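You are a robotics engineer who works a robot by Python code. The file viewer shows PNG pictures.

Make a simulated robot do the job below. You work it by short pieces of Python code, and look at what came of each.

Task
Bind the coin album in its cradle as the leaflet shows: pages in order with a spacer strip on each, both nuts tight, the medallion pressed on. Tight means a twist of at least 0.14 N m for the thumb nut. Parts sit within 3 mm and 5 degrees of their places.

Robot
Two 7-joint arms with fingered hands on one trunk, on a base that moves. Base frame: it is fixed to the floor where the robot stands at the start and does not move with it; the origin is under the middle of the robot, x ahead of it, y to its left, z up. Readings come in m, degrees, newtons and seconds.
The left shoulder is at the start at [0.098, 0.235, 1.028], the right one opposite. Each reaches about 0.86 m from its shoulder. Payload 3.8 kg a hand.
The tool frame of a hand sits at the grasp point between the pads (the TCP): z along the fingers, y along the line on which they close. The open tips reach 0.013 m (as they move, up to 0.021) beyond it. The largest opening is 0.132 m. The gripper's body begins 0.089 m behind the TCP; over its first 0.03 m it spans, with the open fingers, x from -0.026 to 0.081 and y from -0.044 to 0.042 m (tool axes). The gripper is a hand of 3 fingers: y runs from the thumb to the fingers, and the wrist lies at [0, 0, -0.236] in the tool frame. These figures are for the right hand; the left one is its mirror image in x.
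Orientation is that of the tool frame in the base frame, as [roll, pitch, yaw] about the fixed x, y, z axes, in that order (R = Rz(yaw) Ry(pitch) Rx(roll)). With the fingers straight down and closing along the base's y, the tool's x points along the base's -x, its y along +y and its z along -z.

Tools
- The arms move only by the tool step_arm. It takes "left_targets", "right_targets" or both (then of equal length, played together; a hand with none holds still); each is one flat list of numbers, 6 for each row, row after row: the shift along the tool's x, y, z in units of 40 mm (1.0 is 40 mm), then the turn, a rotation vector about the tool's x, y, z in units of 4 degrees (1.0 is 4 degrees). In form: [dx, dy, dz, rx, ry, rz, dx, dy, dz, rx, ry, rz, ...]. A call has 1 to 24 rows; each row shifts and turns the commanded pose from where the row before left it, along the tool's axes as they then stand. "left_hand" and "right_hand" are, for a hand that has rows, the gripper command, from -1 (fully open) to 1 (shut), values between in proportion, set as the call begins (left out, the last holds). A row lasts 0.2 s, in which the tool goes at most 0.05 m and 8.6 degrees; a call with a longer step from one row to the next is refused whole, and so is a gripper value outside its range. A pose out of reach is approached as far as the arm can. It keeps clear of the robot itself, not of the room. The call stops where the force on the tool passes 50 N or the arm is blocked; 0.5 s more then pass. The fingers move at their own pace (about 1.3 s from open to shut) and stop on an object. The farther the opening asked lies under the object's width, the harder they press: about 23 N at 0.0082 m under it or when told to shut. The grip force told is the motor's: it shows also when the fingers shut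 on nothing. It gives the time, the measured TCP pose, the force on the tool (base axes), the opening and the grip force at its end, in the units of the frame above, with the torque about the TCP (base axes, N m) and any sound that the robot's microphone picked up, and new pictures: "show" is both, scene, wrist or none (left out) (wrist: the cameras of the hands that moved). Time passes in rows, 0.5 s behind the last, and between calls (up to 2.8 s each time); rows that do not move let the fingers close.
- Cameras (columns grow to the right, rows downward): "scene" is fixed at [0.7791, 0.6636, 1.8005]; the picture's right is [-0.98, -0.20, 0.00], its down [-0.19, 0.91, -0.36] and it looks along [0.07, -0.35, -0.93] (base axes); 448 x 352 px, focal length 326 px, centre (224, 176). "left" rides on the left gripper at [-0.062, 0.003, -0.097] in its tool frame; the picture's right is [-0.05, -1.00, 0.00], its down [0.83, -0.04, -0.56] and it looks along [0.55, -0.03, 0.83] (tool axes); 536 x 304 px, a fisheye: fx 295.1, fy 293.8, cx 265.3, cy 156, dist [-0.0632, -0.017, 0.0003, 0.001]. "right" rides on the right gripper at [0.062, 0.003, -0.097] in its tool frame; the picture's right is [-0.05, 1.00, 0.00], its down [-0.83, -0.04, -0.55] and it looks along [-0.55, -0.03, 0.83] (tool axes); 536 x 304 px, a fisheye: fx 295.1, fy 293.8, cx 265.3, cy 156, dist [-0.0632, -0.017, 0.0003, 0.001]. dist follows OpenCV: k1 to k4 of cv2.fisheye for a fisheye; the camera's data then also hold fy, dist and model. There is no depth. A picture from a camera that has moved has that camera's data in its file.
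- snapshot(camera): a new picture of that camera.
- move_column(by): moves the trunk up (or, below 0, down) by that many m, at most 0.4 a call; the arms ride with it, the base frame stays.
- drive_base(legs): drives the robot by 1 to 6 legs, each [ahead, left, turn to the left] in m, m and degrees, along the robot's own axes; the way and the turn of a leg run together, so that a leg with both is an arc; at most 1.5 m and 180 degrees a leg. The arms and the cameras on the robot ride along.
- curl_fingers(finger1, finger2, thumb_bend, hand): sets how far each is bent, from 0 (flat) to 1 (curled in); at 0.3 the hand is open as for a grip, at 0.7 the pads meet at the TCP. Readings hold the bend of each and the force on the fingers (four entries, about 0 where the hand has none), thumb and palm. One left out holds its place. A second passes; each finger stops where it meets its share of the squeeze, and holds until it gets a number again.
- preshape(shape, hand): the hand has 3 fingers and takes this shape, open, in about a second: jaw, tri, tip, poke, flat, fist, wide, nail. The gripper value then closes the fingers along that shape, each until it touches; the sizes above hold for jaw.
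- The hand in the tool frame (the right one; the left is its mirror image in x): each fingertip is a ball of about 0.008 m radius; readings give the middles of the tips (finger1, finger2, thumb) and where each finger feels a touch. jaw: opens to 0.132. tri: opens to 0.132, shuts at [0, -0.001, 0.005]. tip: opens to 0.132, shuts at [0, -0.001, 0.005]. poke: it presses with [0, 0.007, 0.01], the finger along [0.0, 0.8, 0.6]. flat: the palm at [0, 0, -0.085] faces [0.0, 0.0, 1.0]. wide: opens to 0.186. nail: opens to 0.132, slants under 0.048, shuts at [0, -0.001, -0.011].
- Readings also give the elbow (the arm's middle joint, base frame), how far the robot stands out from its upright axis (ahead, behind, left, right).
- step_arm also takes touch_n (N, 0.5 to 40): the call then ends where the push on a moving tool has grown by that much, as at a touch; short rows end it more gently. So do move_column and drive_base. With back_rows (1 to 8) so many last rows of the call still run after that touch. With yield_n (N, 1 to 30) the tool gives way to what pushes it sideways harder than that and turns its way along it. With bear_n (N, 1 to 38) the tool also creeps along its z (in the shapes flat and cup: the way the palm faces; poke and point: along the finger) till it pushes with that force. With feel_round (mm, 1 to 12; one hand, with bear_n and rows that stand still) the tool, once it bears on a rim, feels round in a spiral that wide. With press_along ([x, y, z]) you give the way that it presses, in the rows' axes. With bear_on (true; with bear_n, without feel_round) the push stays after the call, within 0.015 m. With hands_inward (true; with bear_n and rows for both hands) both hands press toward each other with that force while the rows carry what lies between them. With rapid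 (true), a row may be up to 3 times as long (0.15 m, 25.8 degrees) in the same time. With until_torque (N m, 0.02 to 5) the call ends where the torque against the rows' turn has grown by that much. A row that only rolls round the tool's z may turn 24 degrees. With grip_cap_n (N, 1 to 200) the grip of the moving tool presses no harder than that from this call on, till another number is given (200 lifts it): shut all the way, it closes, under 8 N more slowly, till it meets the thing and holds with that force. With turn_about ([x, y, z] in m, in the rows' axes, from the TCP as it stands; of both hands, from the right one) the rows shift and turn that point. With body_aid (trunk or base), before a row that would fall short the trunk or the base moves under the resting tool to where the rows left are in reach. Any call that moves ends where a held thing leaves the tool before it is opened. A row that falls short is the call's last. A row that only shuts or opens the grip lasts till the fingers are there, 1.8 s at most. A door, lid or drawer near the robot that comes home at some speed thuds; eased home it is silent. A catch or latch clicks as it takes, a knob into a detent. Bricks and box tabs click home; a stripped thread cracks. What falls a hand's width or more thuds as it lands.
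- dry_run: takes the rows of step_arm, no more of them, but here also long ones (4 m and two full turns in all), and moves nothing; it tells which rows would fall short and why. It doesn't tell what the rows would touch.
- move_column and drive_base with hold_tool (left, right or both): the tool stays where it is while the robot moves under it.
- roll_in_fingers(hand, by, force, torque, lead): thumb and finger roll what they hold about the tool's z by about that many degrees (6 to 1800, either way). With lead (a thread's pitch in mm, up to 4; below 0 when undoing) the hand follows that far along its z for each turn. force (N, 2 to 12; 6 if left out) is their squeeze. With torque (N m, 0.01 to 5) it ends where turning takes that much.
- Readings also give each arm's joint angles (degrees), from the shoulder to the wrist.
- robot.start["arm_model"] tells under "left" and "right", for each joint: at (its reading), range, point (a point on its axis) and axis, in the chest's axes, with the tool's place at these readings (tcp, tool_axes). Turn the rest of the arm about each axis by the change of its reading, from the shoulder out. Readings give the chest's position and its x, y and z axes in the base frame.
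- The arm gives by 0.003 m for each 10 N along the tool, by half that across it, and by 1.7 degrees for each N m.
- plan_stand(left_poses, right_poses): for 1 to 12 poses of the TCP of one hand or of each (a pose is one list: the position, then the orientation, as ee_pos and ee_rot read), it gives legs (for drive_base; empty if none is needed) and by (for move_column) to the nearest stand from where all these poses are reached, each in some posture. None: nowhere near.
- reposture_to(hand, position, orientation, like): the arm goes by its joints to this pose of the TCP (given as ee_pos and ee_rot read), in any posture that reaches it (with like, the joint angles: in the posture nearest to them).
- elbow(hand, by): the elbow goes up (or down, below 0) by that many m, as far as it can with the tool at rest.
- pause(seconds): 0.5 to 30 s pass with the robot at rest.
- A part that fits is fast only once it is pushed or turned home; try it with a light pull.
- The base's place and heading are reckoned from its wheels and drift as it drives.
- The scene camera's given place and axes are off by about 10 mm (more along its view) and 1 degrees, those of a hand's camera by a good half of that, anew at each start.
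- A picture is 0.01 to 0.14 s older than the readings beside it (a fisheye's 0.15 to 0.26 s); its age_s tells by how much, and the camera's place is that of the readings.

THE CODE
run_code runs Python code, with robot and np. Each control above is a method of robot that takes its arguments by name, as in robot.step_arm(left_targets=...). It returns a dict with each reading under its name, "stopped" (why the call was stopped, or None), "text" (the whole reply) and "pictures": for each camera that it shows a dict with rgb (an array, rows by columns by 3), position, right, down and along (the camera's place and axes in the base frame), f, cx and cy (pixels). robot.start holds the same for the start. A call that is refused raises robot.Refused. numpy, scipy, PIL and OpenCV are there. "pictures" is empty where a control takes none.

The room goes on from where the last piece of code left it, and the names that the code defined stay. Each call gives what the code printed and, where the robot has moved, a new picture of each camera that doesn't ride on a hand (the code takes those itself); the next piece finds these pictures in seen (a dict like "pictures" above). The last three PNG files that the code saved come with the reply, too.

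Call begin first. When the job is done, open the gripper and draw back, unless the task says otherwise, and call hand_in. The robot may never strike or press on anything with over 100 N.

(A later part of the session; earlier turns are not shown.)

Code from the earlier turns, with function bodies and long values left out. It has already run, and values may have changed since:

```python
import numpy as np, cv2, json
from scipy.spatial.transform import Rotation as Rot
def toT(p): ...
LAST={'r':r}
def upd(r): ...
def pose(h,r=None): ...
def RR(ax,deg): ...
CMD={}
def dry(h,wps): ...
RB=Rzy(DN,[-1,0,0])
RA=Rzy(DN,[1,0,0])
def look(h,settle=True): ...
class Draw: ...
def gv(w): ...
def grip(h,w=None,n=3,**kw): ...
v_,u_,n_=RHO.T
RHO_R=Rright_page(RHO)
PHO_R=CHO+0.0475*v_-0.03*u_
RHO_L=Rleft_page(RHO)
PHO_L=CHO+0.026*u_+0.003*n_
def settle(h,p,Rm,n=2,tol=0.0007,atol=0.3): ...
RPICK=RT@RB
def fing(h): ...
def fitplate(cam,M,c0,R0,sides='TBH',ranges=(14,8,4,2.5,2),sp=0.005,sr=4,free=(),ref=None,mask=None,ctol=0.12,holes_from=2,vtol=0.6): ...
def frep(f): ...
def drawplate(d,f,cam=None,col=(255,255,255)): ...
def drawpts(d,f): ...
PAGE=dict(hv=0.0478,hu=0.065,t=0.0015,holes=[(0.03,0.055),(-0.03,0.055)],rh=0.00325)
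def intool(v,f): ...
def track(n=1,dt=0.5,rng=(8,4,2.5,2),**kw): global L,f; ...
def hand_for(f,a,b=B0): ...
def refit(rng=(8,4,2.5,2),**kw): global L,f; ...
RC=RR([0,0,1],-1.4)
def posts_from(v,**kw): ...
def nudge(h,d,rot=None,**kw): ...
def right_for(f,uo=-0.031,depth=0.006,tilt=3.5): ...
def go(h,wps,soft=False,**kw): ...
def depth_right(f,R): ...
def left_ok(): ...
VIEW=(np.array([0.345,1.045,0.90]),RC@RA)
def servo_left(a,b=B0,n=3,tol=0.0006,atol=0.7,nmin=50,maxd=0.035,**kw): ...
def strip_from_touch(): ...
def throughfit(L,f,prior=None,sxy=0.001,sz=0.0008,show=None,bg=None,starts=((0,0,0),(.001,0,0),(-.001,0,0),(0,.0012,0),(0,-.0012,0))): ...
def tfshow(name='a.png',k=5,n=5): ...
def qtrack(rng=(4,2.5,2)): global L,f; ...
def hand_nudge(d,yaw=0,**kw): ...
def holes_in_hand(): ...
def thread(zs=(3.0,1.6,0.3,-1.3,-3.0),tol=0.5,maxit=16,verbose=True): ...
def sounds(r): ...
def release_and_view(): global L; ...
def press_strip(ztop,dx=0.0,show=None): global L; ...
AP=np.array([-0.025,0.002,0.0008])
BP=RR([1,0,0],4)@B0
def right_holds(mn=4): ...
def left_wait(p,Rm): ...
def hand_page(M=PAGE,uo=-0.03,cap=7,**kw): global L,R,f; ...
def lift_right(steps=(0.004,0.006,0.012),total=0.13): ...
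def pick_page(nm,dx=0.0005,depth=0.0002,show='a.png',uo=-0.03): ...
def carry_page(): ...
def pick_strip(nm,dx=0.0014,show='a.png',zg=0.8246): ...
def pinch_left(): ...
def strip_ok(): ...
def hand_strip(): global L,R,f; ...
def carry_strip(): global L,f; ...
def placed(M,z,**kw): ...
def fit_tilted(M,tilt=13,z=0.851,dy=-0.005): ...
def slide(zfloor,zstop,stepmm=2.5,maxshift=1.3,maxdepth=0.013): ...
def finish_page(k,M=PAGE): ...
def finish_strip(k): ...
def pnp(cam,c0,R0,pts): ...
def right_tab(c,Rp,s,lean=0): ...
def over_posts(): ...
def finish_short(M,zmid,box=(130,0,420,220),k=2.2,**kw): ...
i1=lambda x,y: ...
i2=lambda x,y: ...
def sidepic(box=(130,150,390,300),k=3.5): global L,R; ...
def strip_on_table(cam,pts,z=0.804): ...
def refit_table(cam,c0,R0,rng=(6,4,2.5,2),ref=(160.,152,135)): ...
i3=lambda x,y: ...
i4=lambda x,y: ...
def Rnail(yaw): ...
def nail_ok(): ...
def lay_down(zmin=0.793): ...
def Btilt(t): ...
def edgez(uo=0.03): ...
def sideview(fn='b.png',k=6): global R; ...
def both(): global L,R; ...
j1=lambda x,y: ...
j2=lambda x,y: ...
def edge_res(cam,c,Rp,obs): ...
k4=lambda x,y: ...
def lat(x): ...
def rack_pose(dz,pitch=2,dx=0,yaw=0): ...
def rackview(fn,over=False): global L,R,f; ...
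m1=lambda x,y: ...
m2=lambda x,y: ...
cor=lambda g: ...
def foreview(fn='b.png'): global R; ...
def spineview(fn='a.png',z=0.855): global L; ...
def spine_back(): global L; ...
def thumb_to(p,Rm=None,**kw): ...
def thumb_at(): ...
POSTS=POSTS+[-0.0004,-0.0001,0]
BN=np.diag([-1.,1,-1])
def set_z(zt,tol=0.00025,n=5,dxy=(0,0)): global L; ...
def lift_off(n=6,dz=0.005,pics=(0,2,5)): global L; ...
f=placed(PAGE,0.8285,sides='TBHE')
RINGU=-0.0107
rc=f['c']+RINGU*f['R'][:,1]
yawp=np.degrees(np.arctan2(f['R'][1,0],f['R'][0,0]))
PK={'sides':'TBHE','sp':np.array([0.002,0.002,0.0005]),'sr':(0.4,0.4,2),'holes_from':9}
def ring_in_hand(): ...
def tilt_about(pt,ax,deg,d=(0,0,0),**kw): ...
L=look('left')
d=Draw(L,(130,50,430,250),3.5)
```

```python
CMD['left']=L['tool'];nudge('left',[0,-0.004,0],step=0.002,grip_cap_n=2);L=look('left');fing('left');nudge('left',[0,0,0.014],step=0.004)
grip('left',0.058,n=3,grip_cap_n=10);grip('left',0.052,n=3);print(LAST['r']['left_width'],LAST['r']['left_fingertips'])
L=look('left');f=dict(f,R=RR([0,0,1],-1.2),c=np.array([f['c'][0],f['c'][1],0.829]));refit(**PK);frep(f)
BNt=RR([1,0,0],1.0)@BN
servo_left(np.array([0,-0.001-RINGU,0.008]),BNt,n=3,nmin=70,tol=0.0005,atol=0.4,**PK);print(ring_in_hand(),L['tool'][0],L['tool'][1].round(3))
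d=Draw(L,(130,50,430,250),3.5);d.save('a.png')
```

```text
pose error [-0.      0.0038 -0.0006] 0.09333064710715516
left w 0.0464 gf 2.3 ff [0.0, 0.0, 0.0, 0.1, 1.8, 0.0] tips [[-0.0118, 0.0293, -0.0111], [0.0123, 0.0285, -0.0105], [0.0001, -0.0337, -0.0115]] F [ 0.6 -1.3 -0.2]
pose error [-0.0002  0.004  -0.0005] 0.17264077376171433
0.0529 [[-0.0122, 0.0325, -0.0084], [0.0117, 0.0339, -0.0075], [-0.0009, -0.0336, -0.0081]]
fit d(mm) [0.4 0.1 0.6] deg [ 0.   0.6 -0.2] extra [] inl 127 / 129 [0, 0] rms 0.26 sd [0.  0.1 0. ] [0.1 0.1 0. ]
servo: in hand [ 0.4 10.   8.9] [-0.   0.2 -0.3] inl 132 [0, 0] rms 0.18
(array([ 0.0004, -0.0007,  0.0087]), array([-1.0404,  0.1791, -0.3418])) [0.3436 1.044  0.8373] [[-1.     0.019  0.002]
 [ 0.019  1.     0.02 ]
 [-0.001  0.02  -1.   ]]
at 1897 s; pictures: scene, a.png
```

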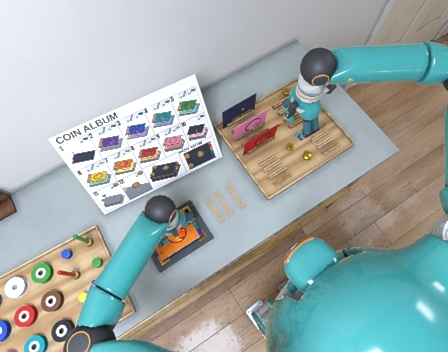

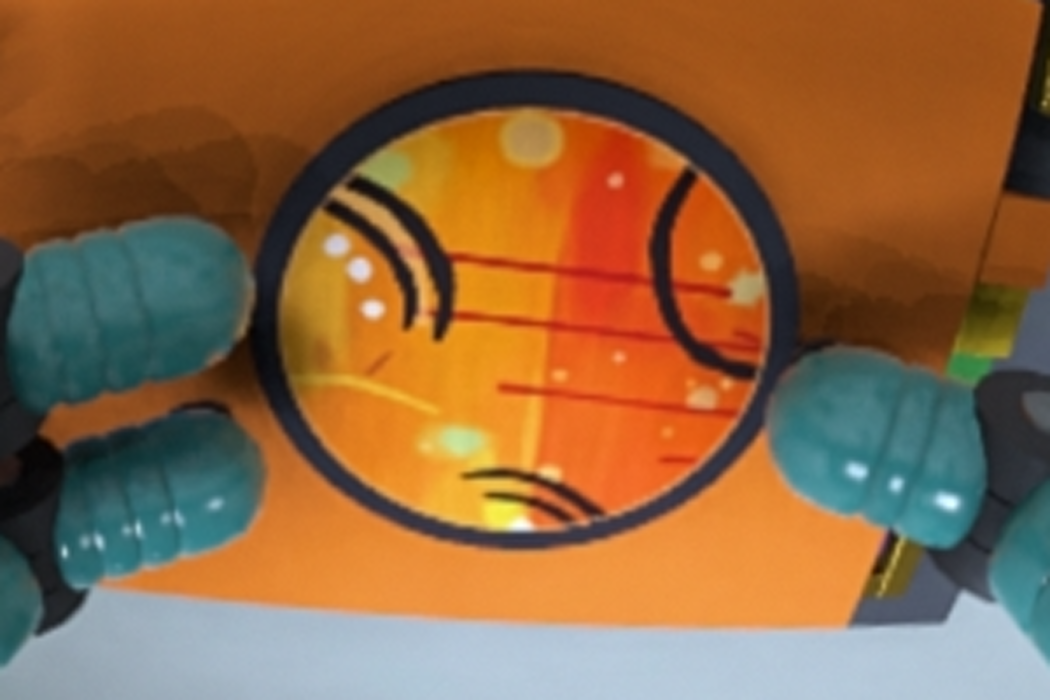

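```python
BNt=RR([1,0,0],-1.3)@BN
servo_left(np.array([0,-0.0012-RINGU,0.006]),BNt,n=3,nmin=70,tol=0.0005,atol=0.4,**PK);print(ring_in_hand(),L['tool'][0],L['tool'][1].round(3))
CMD['left']=L['tool']
def feel_down(tot=2.0,n=12,dz=0.0008):
    global L
    for i in range(n):
        ff=LAST['r']['left_finger forces']
        if ff[0]+ff[1]+ff[4]>=tot: break
        nudge('left',[0,0,-dz],step=0.001);L=look('left');print(L['tool'][0],LAST['r']['left_finger forces'],LAST['r'].get('left_touch'))
feel_down(2.2);refit((4,2.5,2),**PK);print(ring_in_hand(),L['tips']);d=Draw(L,(130,50,430,250),3.5);d.save('a.png')
```

```text
servo: in hand [0.2 9.4 6. ] [-0.2  0.1 -0. ] inl 134 [0, 0] rms 0.19
(array([ 0.0002, -0.0013,  0.0062]), array([ 1.0714,  0.0801, -0.0318])) [0.3436 1.0441 0.8354] [[-1.     0.024 -0.001]
 [ 0.024  1.    -0.016]
 [ 0.001 -0.016 -1.   ]]
[0.3443 1.0446 0.834 ] [0.0, 0.1, 0.1, 0.0, 0.0, 0.0] None
[0.3437 1.0442 0.8335] [0.1, 0.1, 0.1, 0.1, 0.0, 0.0] None
[0.3437 1.0442 0.8335] [0.1, 0.0, 0.0, 0.1, 0.0, 0.0] None
[0.3432 1.0442 0.8319] [0.0, 0.1, 0.1, 0.0, 0.1, 0.1] None
[0.3428 1.0448 0.8312] [0.1, 0.0, 0.0, 0.1, 1.2, 0.1] [None, None, [0.0001, -0.031, -0.0002]]
[0.3429 1.0446 0.8312] [0.0, 0.1, 0.0, 0.0, 2.8, 0.0] [None, None, [-0.0004, -0.031, 0.0]]
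(array([-0.0006, -0.0016,  0.0021]), array([ 1.7079,  0.097 , -0.0825])) [[-0.0126  0.0341 -0.0078]
 [ 0.0116  0.0336 -0.0087]
 [ 0.     -0.0343 -0.0096]]
at 1904 s; pictures: scene, a.png
```

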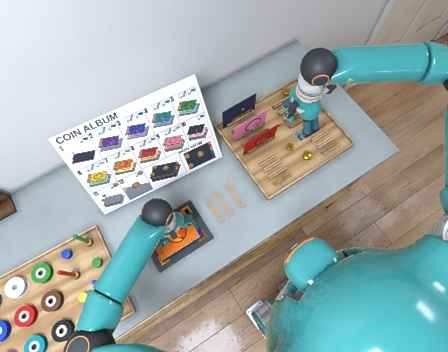

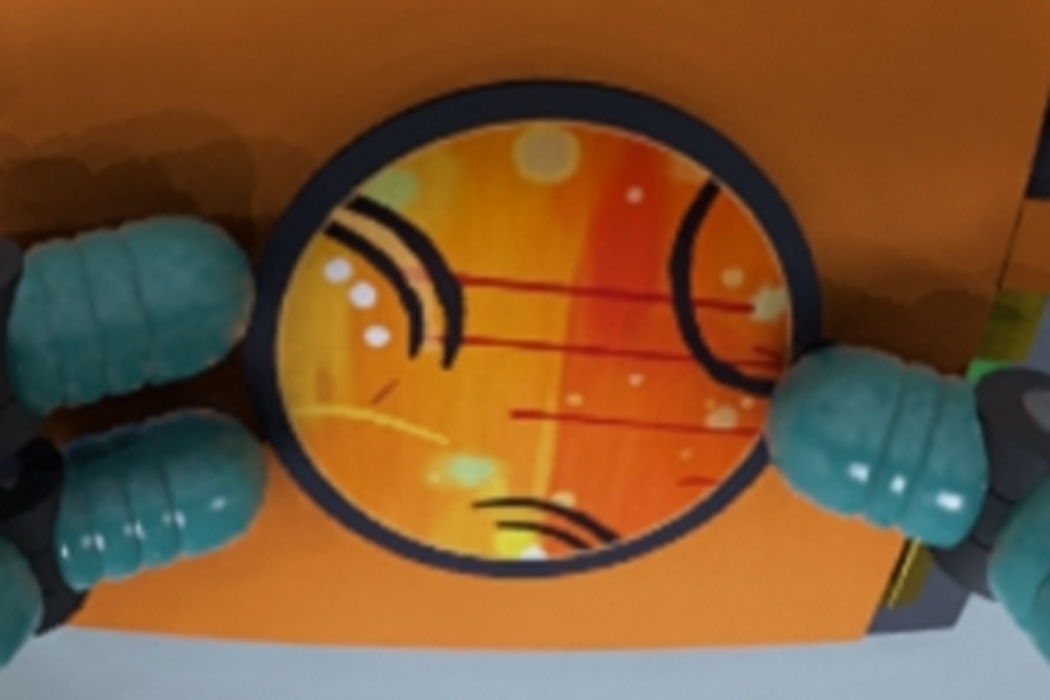

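```python
nudge('left',[0.0003,-0.0022,0.0005],step=0.001);L=look('left');print(L['tool'][0],LAST['r']['left_finger forces'],LAST['r'].get('left_touch'));refit((4,2.5,2),**PK);print(ring_in_hand())
for i in range(3):
    ff=LAST['r']['left_finger forces'];t=LAST['r'].get('left_touch') or [None]*3
    if ring_in_hand()[0][1]>0.0006: break
    nudge('left',[0,-0.0008,0],step=0.001);refit((4,2.5,2),**PK);print(L['tool'][0],LAST['r']['left_finger forces'],LAST['r'].get('left_touch'),ring_in_hand()[0])
d=Draw(L,(130,50,430,250),3.5);d.save('a.png')
```

```text
[0.343  1.0421 0.832 ] [0.1, 0.0, 0.0, 0.0, 0.1, 0.0] None
(array([-0.0004, -0.0006,  0.0024]), array([ 1.2131,  0.1954, -0.1179]))
[0.3441 1.0411 0.8319] [0.0, 0.1, 0.0, 0.0, 0.0, 0.0] None [-0.0001  0.0009  0.0025]
at 1909 s; pictures: scene, a.png
```

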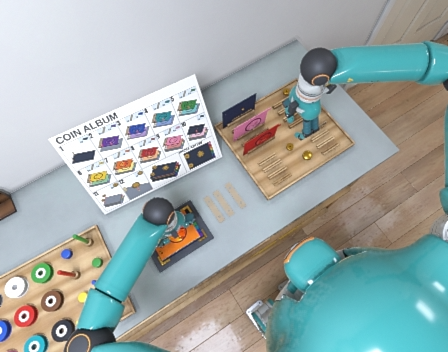

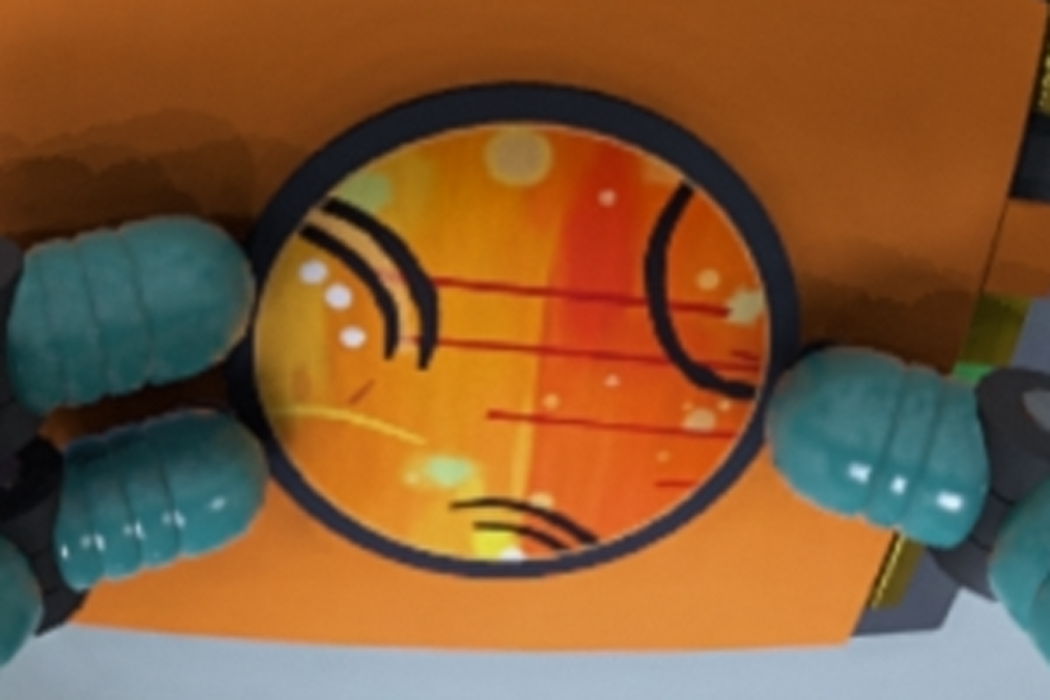

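```python
feel_down(2.6);refit((4,2.5,2),**PK);print(ring_in_hand(),L['tips']);d=Draw(L,(130,50,430,250),3.5);d.save('a.png')
```

```text
[0.344  1.0407 0.8314] [0.0, 0.0, 0.0, 0.0, 1.4, 0.0] [None, None, [0.0008, -0.0308, 0.0]]
[0.3432 1.041  0.8313] [0.1, 0.8, 0.0, 0.0, 2.9, 0.0] [None, [0.0115, 0.0313, 0.0012], [0.0009, -0.0296, 0.0003]]
(array([0.    , 0.0012, 0.0018]), array([ 1.6818,  0.1328, -0.22  ])) [[-0.0126  0.0341 -0.0078]
 [ 0.0116  0.0336 -0.0087]
 [ 0.0007 -0.0352 -0.0087]]
at 1912 s; pictures: scene, a.png
```

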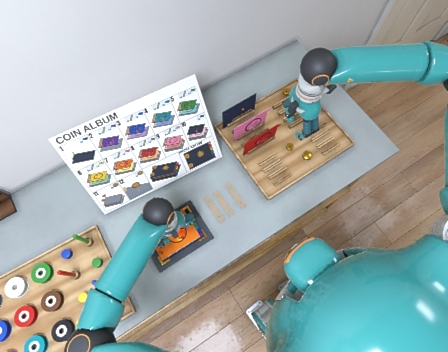

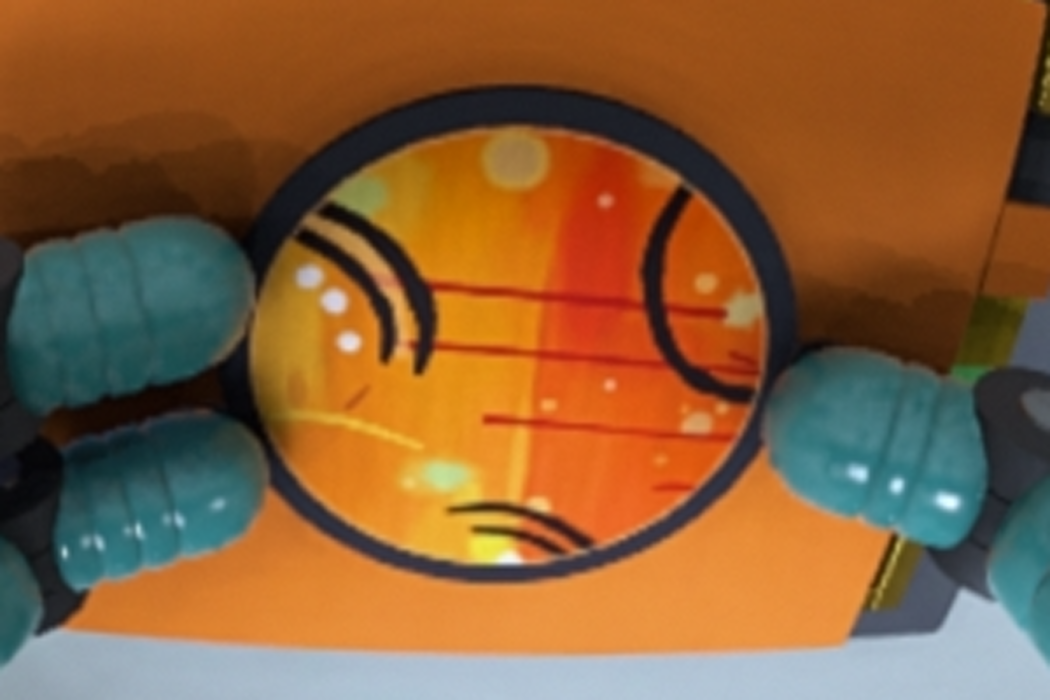

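```python
P,Rm=L['tool'];tilt_about(P+Rm@[0,-0.03,0.0],[1,0,0],-0.5);L=look('left');print(L['tool'][0],LAST['r']['left_finger forces'],LAST['r'].get('left_touch'))
for i in range(3):
    nudge('left',[0,-0.0008,0],step=0.001);refit((4,2.5,2),**PK);ff=LAST['r']['left_finger forces'];print(L['tool'][0],ff,LAST['r'].get('left_touch'),ring_in_hand()[0],toT(LAST['r']['left_mean force']).round(1))
    if ff[4]<1.0: break
print(L['tips']);d=Draw(L,(130,50,430,250),3.5);d.save('a.png')
```

```text
[0.3432 1.0419 0.8309] [0.7, 2.6, 0.0, 0.0, 0.7, 0.1] [[-0.015, 0.0313, -0.0003], [0.0109, 0.0307, 0.001], [-0.0018, -0.0312, 0.0001]]
[0.3431 1.0412 0.8311] [2.1, 0.1, 0.0, 0.1, 2.5, 0.0] [[-0.0121, 0.0306, 0.0013], None, [-0.0005, -0.0305, 0.0002]] [0.0001 0.0007 0.002 ] [-0.2 -0.2  4.1]
[0.3432 1.0405 0.8312] [3.3, 0.2, 0.0, 0.1, 1.1, 0.0] [[-0.0117, 0.0314, 0.0007], None, [0.0001, -0.0297, -0.0002]] [0.0001 0.0011 0.002 ] [-0.5  1.2  5. ]
[0.3439 1.0386 0.8313] [2.5, 0.9, 0.0, 0.1, 1.3, 0.1] [[-0.0117, 0.031, -0.0002], [0.0118, 0.0316, 0.0004], [0.0015, -0.0309, 0.0001]] [0.0003 0.0019 0.0016] [-0.6  1.1  4.7]
[[-0.0126  0.0341 -0.0078]
 [ 0.0116  0.0336 -0.0087]
 [ 0.     -0.0349 -0.0098]]
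at 1917 s; pictures: scene, a.png
```

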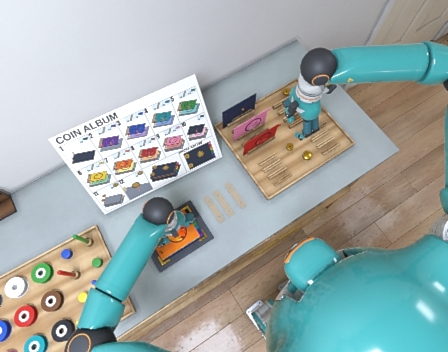

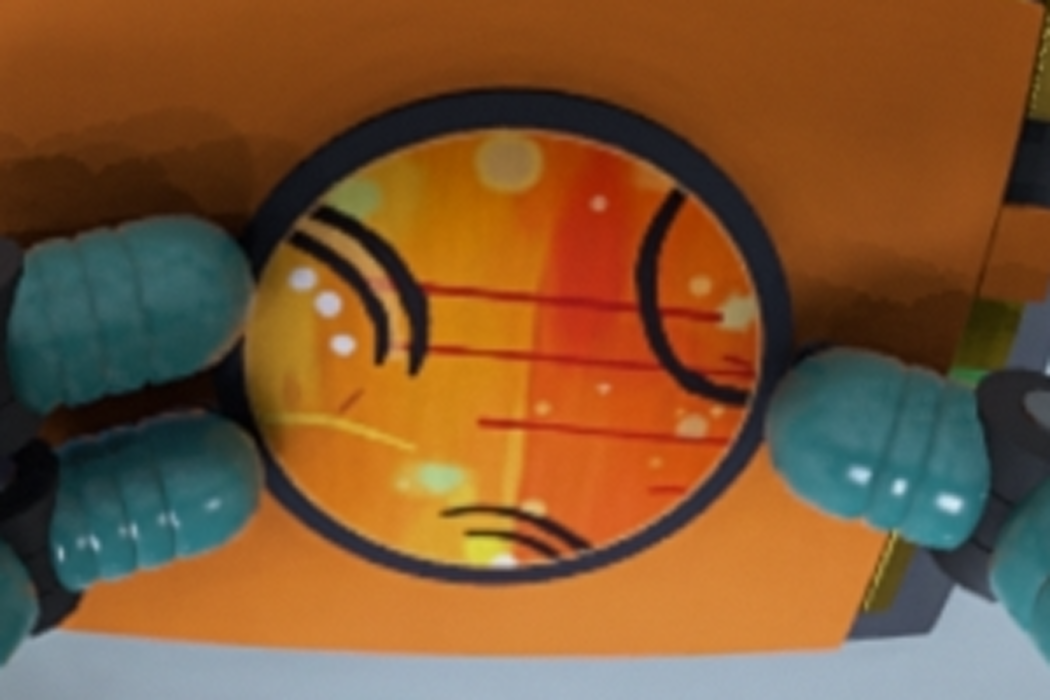

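```python
r=grip('left',0.044,n=4,grip_cap_n=5);L=look('left');print(L['tool'][0],LAST['r'].get('left_touch'));fing('left');refit((4,2.5,2),**PK);print(ring_in_hand())
d=Draw(L,(130,50,430,250),3.5);d.save('a.png')
```

```text
[0.3445 1.0407 0.829 ] [[-0.0082, 0.0291, -0.0031], None, None]
left w 0.0416 gf 0.9 ff [4.5, 0.3, 0.1, 0.1, 0.2, 0.1] tips [[-0.0117, 0.0299, -0.0106], [0.0125, 0.0274, -0.012], [-0.0001, -0.0278, -0.0129]] F [ 0.1  1.8 -0.5]
(array([ 0.    ,  0.0009, -0.0012]), array([ 1.0166, -0.1642,  0.0131]))
at 1919 s; pictures: scene, a.png
```

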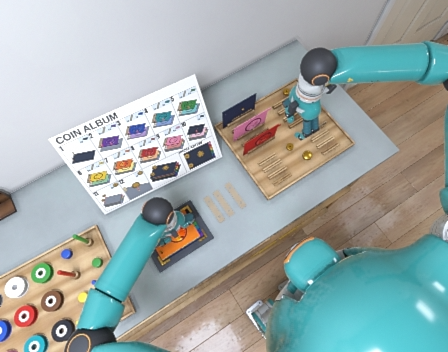

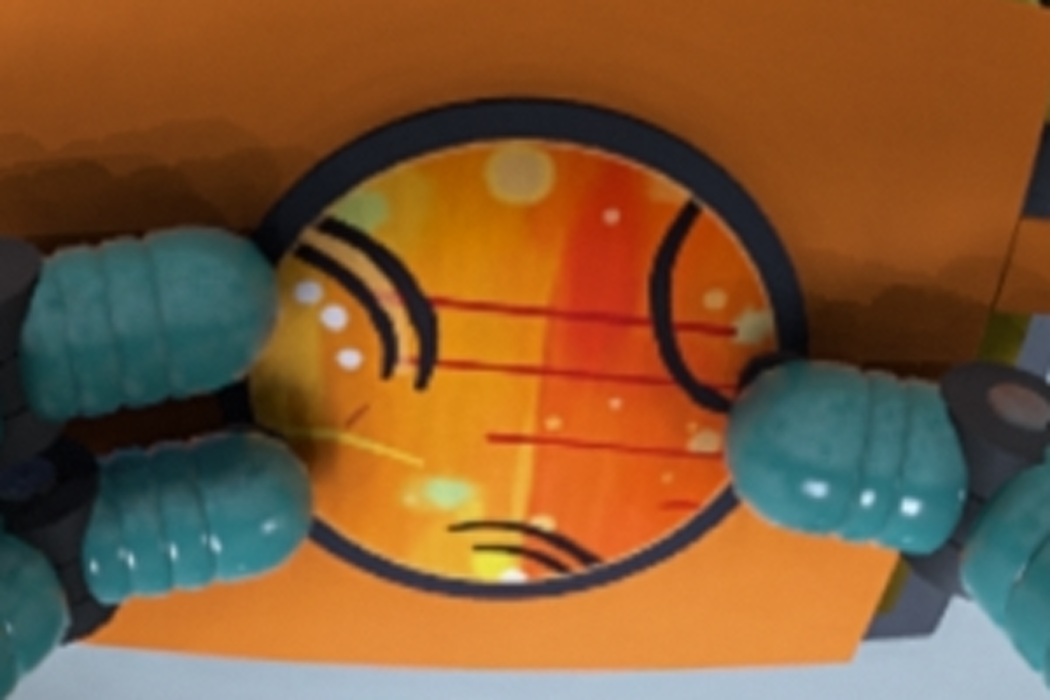

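```python
CMD['left']=L['tool'];nudge('left',[0,0.004,0.001],step=0.002,grip_cap_n=2);L=look('left');fing('left');nudge('left',[0,0,0.012],step=0.004);nudge('left',[0,0,0.07],step=0.02)
upd(robot.preshape(shape='jaw',hand='left'));go('left',[VIEW],grip=gv(0.112),grip_cap_n=10)
go('right',[([0.33,0.74,1.0],RR([1,0,0],20)@RB),([0.345,0.875,0.875],RR([1,0,0],42)@RB)],grip=gv(0.125))
L=look('left');f=placed(PAGE,0.829,sides='TBHE');foreview('b.png')
AU=np.array([-0.018,-0.001,0.0033]);BU=Btilt(0.8)
servo_left(AU+[0,0,0.02],BU,n=2,maxd=0.07,nmin=80);grip('left',0.106,n=2);servo_left(AU,BU,n=4,nmin=80,tol=0.0005,atol=0.4);edgez(0.018);print(L['tool'][0],f['c'])
d=Draw(L,(0,0,536,304),2);drawplate(d,f);drawpts(d,f);d.save('a.png');foreview('c.png')
```

```text
left w 0.0432 gf 0.1 ff [14.3, 5.0, 0.1, 0.0, 0.0, 0.0] tips [[-0.0119, 0.029, -0.0112], [0.012, 0.0302, -0.0112], [0.0, -0.0307, -0.0116]] F [ 0.3 -1.4  0.6]
placed: holes [[3.5, -5.5], [3.6, -2.6]] z [0.841  0.8399] z if on posts [0.8336 0.8366] rot [ 7.6 -1.2 -2.8] inl 44 / 73
Traceback (most recent call last):
  File "code211", line 7, in <module>
    servo_left(AU+[0,0,0.02],BU,n=2,maxd=0.07,nmin=80);grip('left',0.106,n=2);servo_left(AU,BU,n=4,nmin=80,tol=0.0005,atol=0.4);edgez(0.018);print(L['tool'][0],f['c'])
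    ~~~~~~~~~~^^^^^^^^^^^^^^^^^^^^^^^^^^^^^^^^^^^^^^^^
  File "code77", line 10, in servo_left
    if f['n']<nmin or f['n']<0.7*f['tot']: raise Halt('poor fit %d/%d'%(f['n'],f['tot']))
                                           ^^^^^^^^^^^^^^^^^^^^^^^^^^^^^^^^^^^^^^^^^^^^^^
Halt: poor fit 44/73
at 1930 s; pictures: scene, b.png
```

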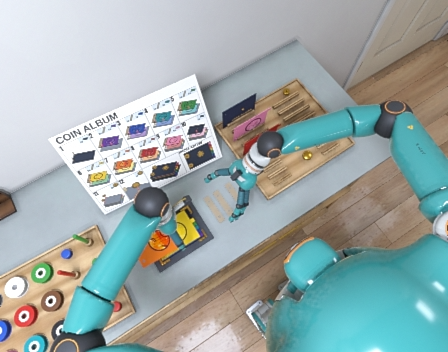

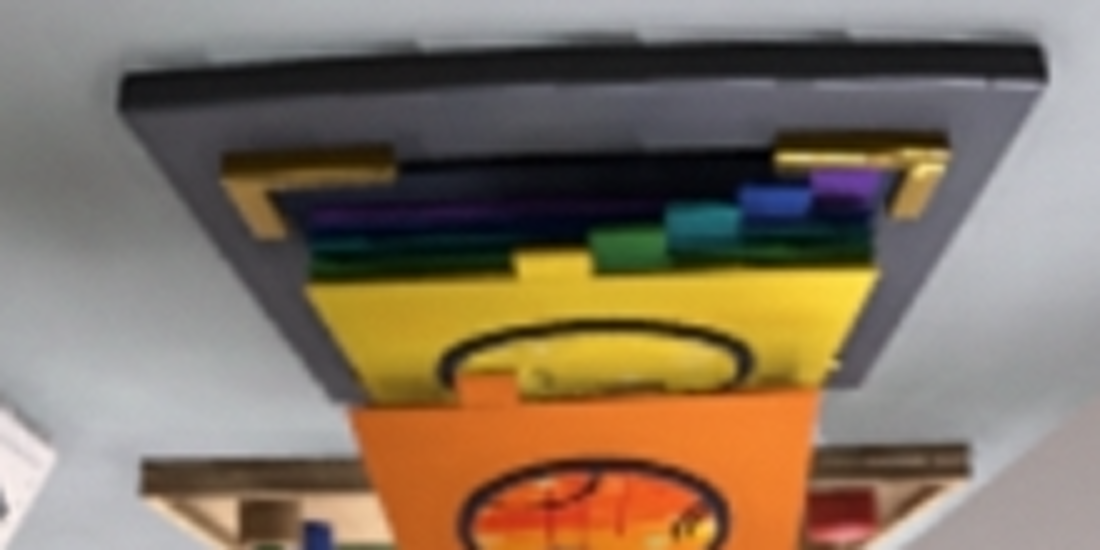

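```python
L=look('left',False);R=look('right',False);Draw(L,(0,0,536,304),2).save('a.png');Draw(R,(100,40,440,304),3).save('b.png');print(sounds(LAST['r']))
```

```text
[]
at 1930 s; pictures: a.png, b.png
```

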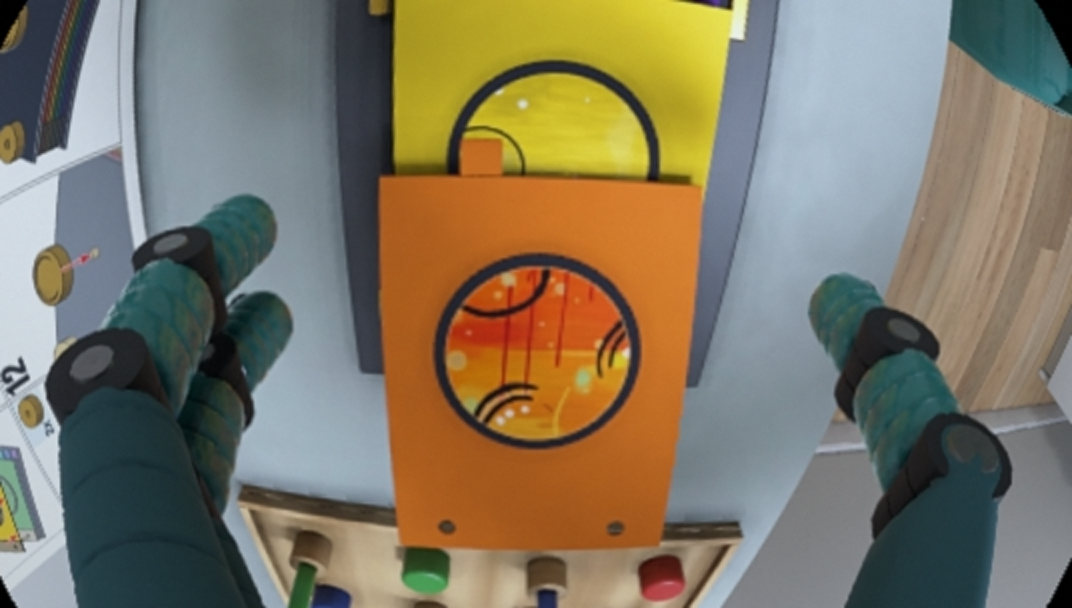

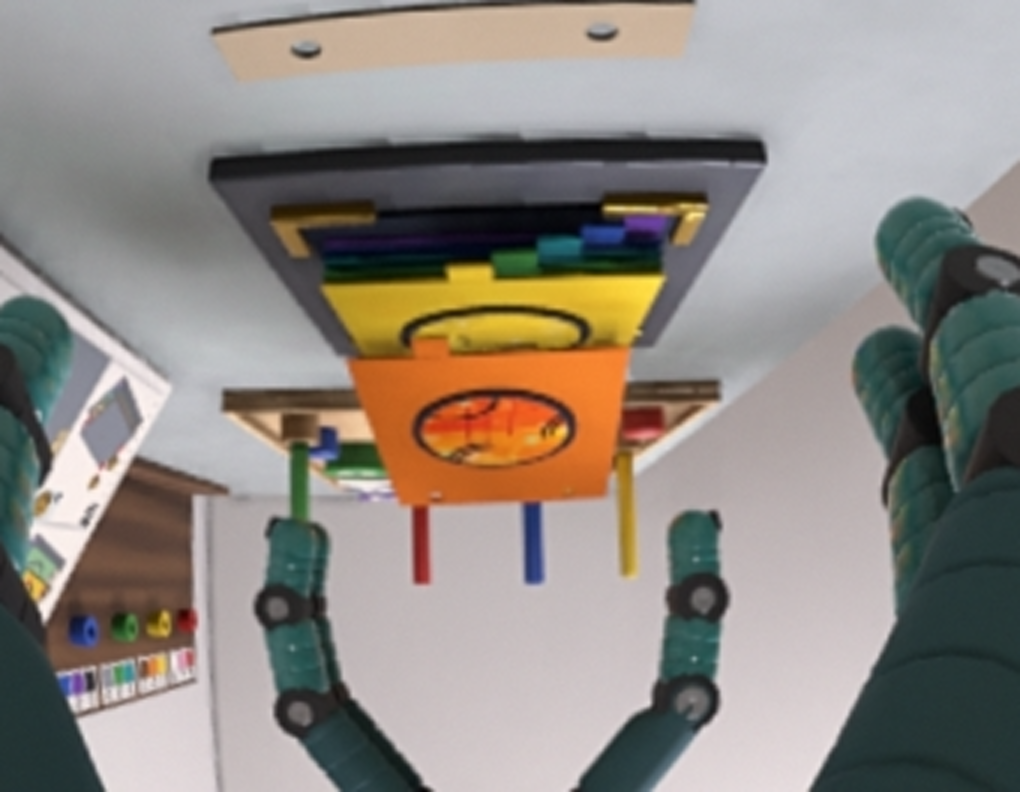

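```python
R0=RC@RR([1,0,0],17);c0,R0=pnp(L,np.array([0.346,1.107,0.853]),R0,[((0.0478,-0.065),(381/2,177/2)),((-0.0478,-0.065),(702/2,187/2)),((0.0478,0.065),(399/2,545/2)),((-0.0478,0.065),(659/2,548/2)),((0.03,0.055),(447/2,526/2)),((-0.03,0.055),(616/2,527/2))])
f=fitplate(L,PAGE,c0,R0,sides='TBHE',ranges=(6,4,2.5,2),sp=0.004,sr=3);frep(f);print(f['c'],np.degrees(Rot.from_matrix(RC.T@f['R']).as_rotvec()).round(1))
pt,Rt=hand_for(f,AP+[0,0,0.035],BP);print(pt,dry('left',[(pt,Rt),hand_for(f,AP,BP)])[:100])
CMD['left']=L['tool'];go('left',[([0.345,1.07,0.915],None),(pt,Rt)],step=0.015,ang=4,grip=gv(0.118));refit();frep(f)
servo_left(AP+[0,0,0.015],BP,n=1,nmin=80);grip('left',2*PAGE['hv']+0.015,n=2);servo_left(AP,BP,n=4,nmin=80);edgez(0.025)
d=Draw(L,(0,0,536,304),2);drawplate(d,f);drawpts(d,f);d.save('a.png')
```

```text
fit d(mm) [ 0.3 -0.2  0.1] deg [-0.9 -0.6  0. ] extra [] inl 207 / 218 [19, 16] rms 0.24 sd [0.  0.  0.1] [0.1 0.1 0. ]
[0.3463 1.1051 0.8529] [17.5 -0.7  1.6]
[0.3411 1.1183 0.8943] every row is in reach
left fingertips at the last pose, as now bent (base frame): [[1.083, 0.492, 0.
fit d(mm) [ 0.4  0.8 -0.7] deg [0.2 0.3 0. ] extra [] inl 144 / 155 [15, 15] rms 0.24 sd [0.  0.1 0.1] [0.1 0.1 0. ]
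servo: in hand [-25.4   2.8  15.5] [-0.1  0.4 -0.2] inl 148 [17, 17] rms 0.27
servo: in hand [-25.1   2.2   1.2] [-0.   0.1 -0.1] inl 149 [13, 20] rms 0.25
edges in tool: finger [-0.2 49.9  4.6] thumb [ -0.  -45.5  -2.2] tips [[-11.8, 62.3, 5.1], [11.8, 62.5, 4.6], [-0.8, -64.7, 4.0]]
at 1939 s; pictures: scene, a.png
```

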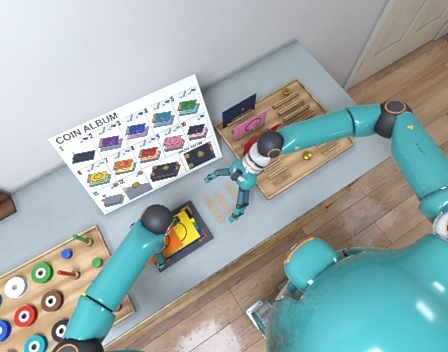

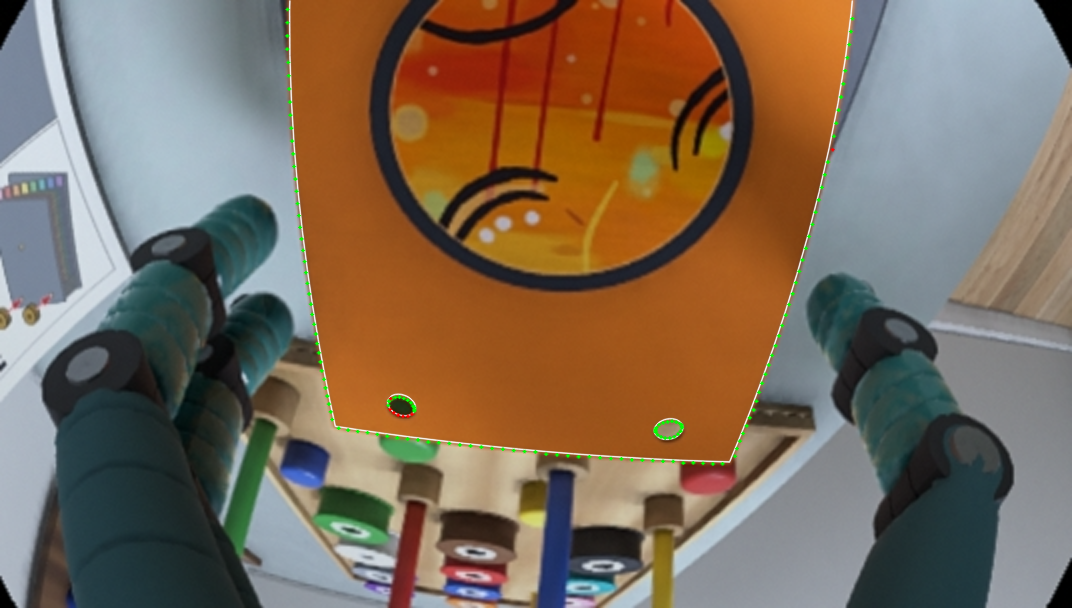

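```python
go('right',[([0.34,0.78,0.96],RR([1,0,0],25)@RB),([0.38,0.66,1.05],RPICK),(PHO_R+0.10*v_,RHO_R)],grip=gv(0.014),grip_cap_n=200)
refit();edgez(0.025)
r=grip('left',0.079,n=6,grip_cap_n=6);track(1,0.5);edgez(0.025);print('ok',left_ok())
if left_ok():
    CMD['left']=L['tool'];nudge('left',[0,0,0.02],step=0.005);track(1,0.5)
Draw(L,(0,0,536,304),2).save('a.png')
```

```text
pose error [-0.0031 -0.0001 -0.0019] 0.3162277298936345
edges in tool: finger [-0.4 49.9  4.7] thumb [ -0.2 -45.5  -2.1] tips [[-11.8, 62.3, 5.1], [11.8, 62.5, 4.6], [-0.8, -64.7, 4.0]]
in hand [-26.1  -1.6   0.5] [-0.   4.8  0.9] inl 137 [10, 20] w 0.0898 ff [3.1, 2.8, 0.0, 0.1, 6.0, 0.0] touch z [0.0044, 0.0061, -0.0032]
edges in tool: finger [-0.4 45.7  4.4] thumb [ -1.9 -49.6  -3.6] tips [[-11.9, 51.9, 4.6], [11.6, 51.3, 4.8], [-0.3, -57.3, 4.2]]
ok True
in hand [-26.2  -1.6   0.8] [0.7 5.  0.9] inl 135 [19, 10] w 0.0897 ff [3.1, 2.8, 0.0, 0.0, 5.9, 0.0] touch z [0.0046, 0.0052, -0.0031]
at 1948 s; pictures: scene, a.png
```

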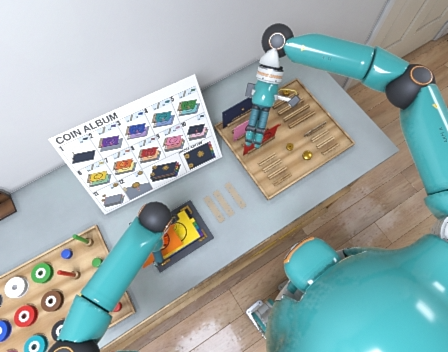

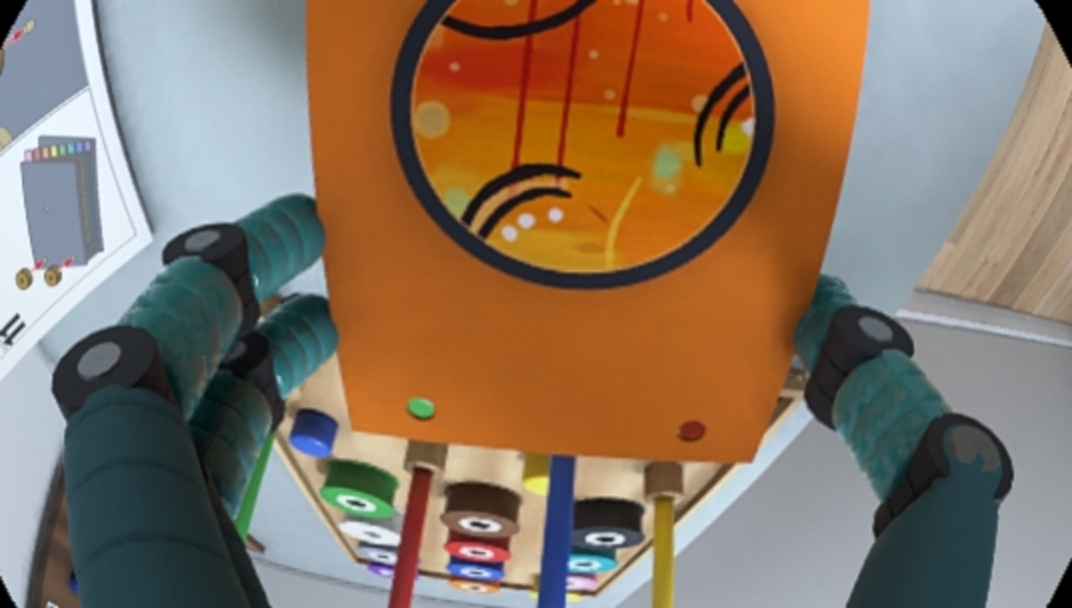

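```python
CMD['left']=L['tool'];go('left',[([0.345,1.10,0.95],None),([0.34,1.0,0.99],RA),(PHO_L,RHO_L)],step=0.018,ang=4);track(1,0.5);assert left_ok()
p,Rg=right_for(f);print(p,np.degrees(Rot.from_matrix(Rg@RHO_R.T).magnitude()))
go('right',[(p+0.035*f['R'][:,0],Rg)],step=0.02);R=settle('right',p+0.016*f['R'][:,0],Rg,n=2);track(1,0.5);print('page in right',(intool(R,f)[0]*1000).round(1),depth_right(f,R))
d=Draw(R,(150,0,390,304),2.5);drawplate(d,f);d.save('b.png');Draw(L,(0,0,536,304),2).save('a.png')
```

```text
in hand [-26.3  -1.6   0.7] [0.9 4.9 0.8] inl 140 [18, 18] w 0.0897 ff [3.0, 2.9, 0.0, 0.0, 5.7, 0.1] touch z [0.0051, 0.0047, -0.0036]
[0.3266 0.8047 0.9895] 8.559597102339977
pose error [-0.0045 -0.0002  0.0011] 0.45291306442615037
in hand [-26.3  -1.6   0.7] [0.9 4.9 0.8] inl 143 [18, 18] w 0.0897 ff [3.0, 2.7, 0.1, 0.0, 5.9, 0.0] touch z [0.005, 0.0046, -0.0026]
page in right [-31.5  -4.2  62.1] [-10.0, -10.2, -9.7]
at 1960 s; pictures: scene, b.png, a.png
```

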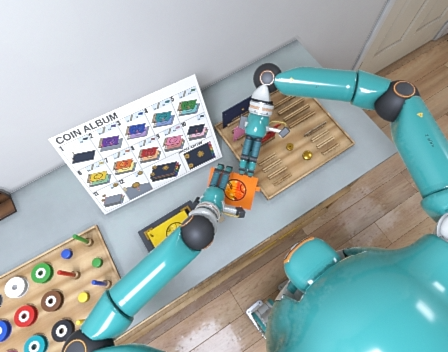

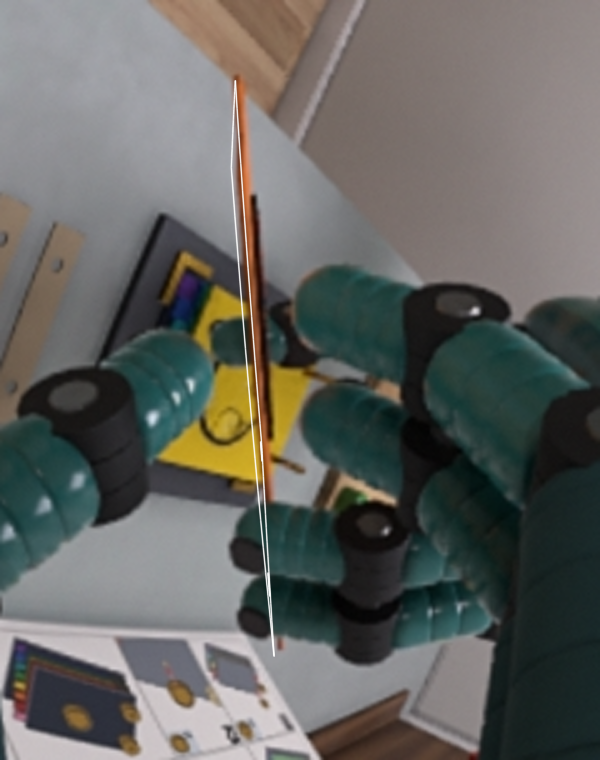

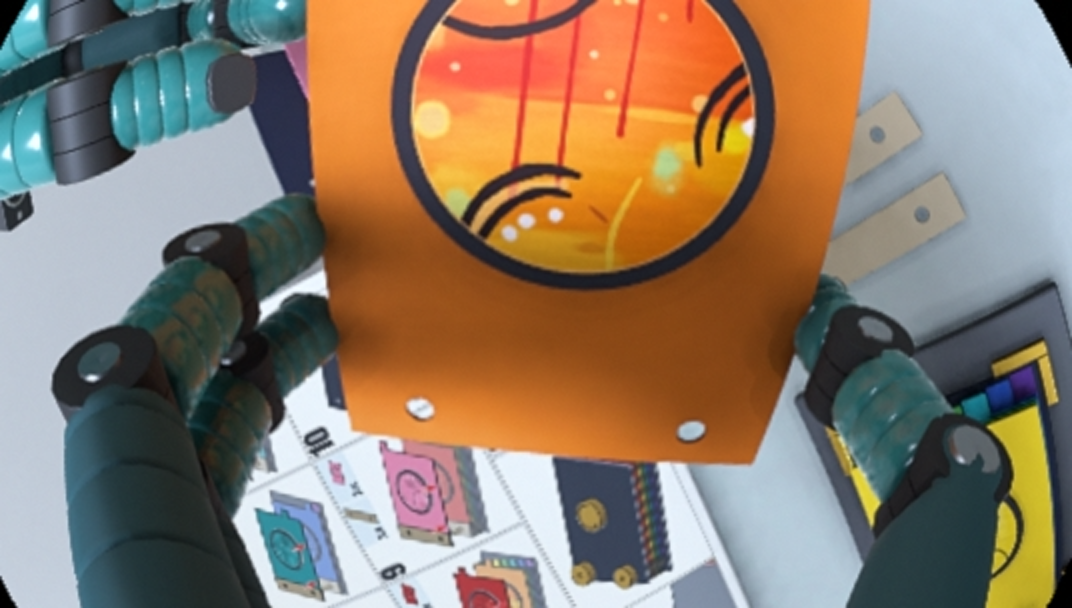

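```python
p,Rg=right_for(f);p=p+0.0006*Rg[:,1];R=settle('right',p,Rg,n=2);print(R['err'],depth_right(f,R),LAST['r']['right_finger forces'])
d=Draw(R,(150,0,390,304),2.5);d.save('b.png')
grip('right',None,n=4,grip_cap_n=200);fing('right');fing('left')
assert right_holds()
grip('left',0.118,n=4,grip_cap_n=10);refit((10,6,3,2));frep(f);R=look('right',False);print(depth_right(f,R),intool(R,f));fing('right')
CMD['left']=L['tool'];go('left',[(L['tool'][0]-0.07*L['tool'][1][:,2],None),([0.33,1.03,0.99],RA)],step=0.02)
CMD['right']=pose('right');go('right',[(PHO_R+0.08*v_,RHO_R),([0.40,0.60,1.05],RPICK)],step=0.025,ang=5);fing('right')
```

```text
(array([1.4, 0.2, 0.3]), array([-0.18,  0.18, -0.04])) [7.3, 7.0, 7.5] [0.0, 0.0, 0.0, 0.0, 0.0, 0.1]
right w 0.0001 gf 23.1 ff [10.3, 9.2, 0.0, 0.1, 19.8, 0.0] tips [[0.0118, 0.0064, 0.0052], [-0.0123, 0.0064, 0.0043], [0.0002, -0.0064, 0.0026]] F [-0.3  0.1  0.1]
left w 0.0895 gf 6.3 ff [3.3, 3.0, 0.0, 0.1, 5.4, 0.0] tips [[-0.0119, 0.0519, 0.0046], [0.0116, 0.0513, 0.0048], [-0.0003, -0.0573, 0.0042]] F [-0.1 -0.8  0.2]
fit d(mm) [ 0.6 -0.5  0.3] deg [ 0.1 -1.5  0.3] extra [] inl 147 / 149 [19, 20] rms 0.25 sd [0.  0.1 0. ] [0.1 0.1 0. ]
[8.3, 7.2, 6.7] (array([-0.0316, -0.0038,  0.0443]), array([[-0.0069, -1.    , -0.0005],
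       [ 0.0882, -0.0011,  0.9961],
       [-0.9961,  0.0069,  0.0882]]))
right w 0.0001 gf 22.5 ff [10.4, 9.6, 0.0, 0.0, 20.0, 0.0] tips [[0.0118, 0.0064, 0.0052], [-0.0123, 0.0064, 0.0043], [0.0002, -0.0064, 0.0026]] F [0.2 0.5 0.3]
right w 0.0001 gf 22.9 ff [10.7, 9.6, 0.0, 0.1, 20.3, 0.1] tips [[0.0118, 0.0064, 0.0052], [-0.0123, 0.0064, 0.0043], [0.0002, -0.0064, 0.0026]] F [ 0.4 -0.6  0.3]
at 1974 s; pictures: scene, b.png
```

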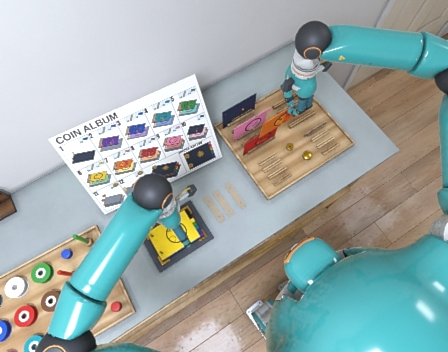

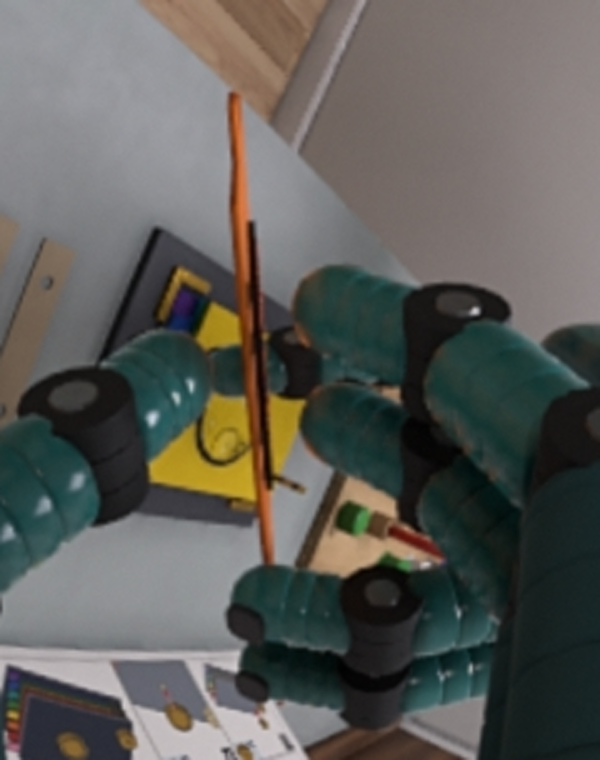

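```python
go('left',[([0.345,1.05,0.94],RA)]);spineview('a.png',z=0.845);Draw(L,(200,50,340,140),7).save('c.png');spine_back();print(posts_from(L)[0]-POSTS);g=placed(PAGE,0.8262,sides='TBHE');Draw(L,(130,0,420,220),3).save('b.png')
```

```text
[[-0.0016  0.0007  0.    ]
 [-0.0016  0.0008  0.    ]]
placed: holes [[-1.6, 0.0], [-1.6, -0.1]] z [0.8259 0.8259] z if on posts [0.8259 0.8257] rot [-0.1  0.   0.1] inl 134 / 135
at 1989 s; pictures: scene, a.png, c.png, b.png
```

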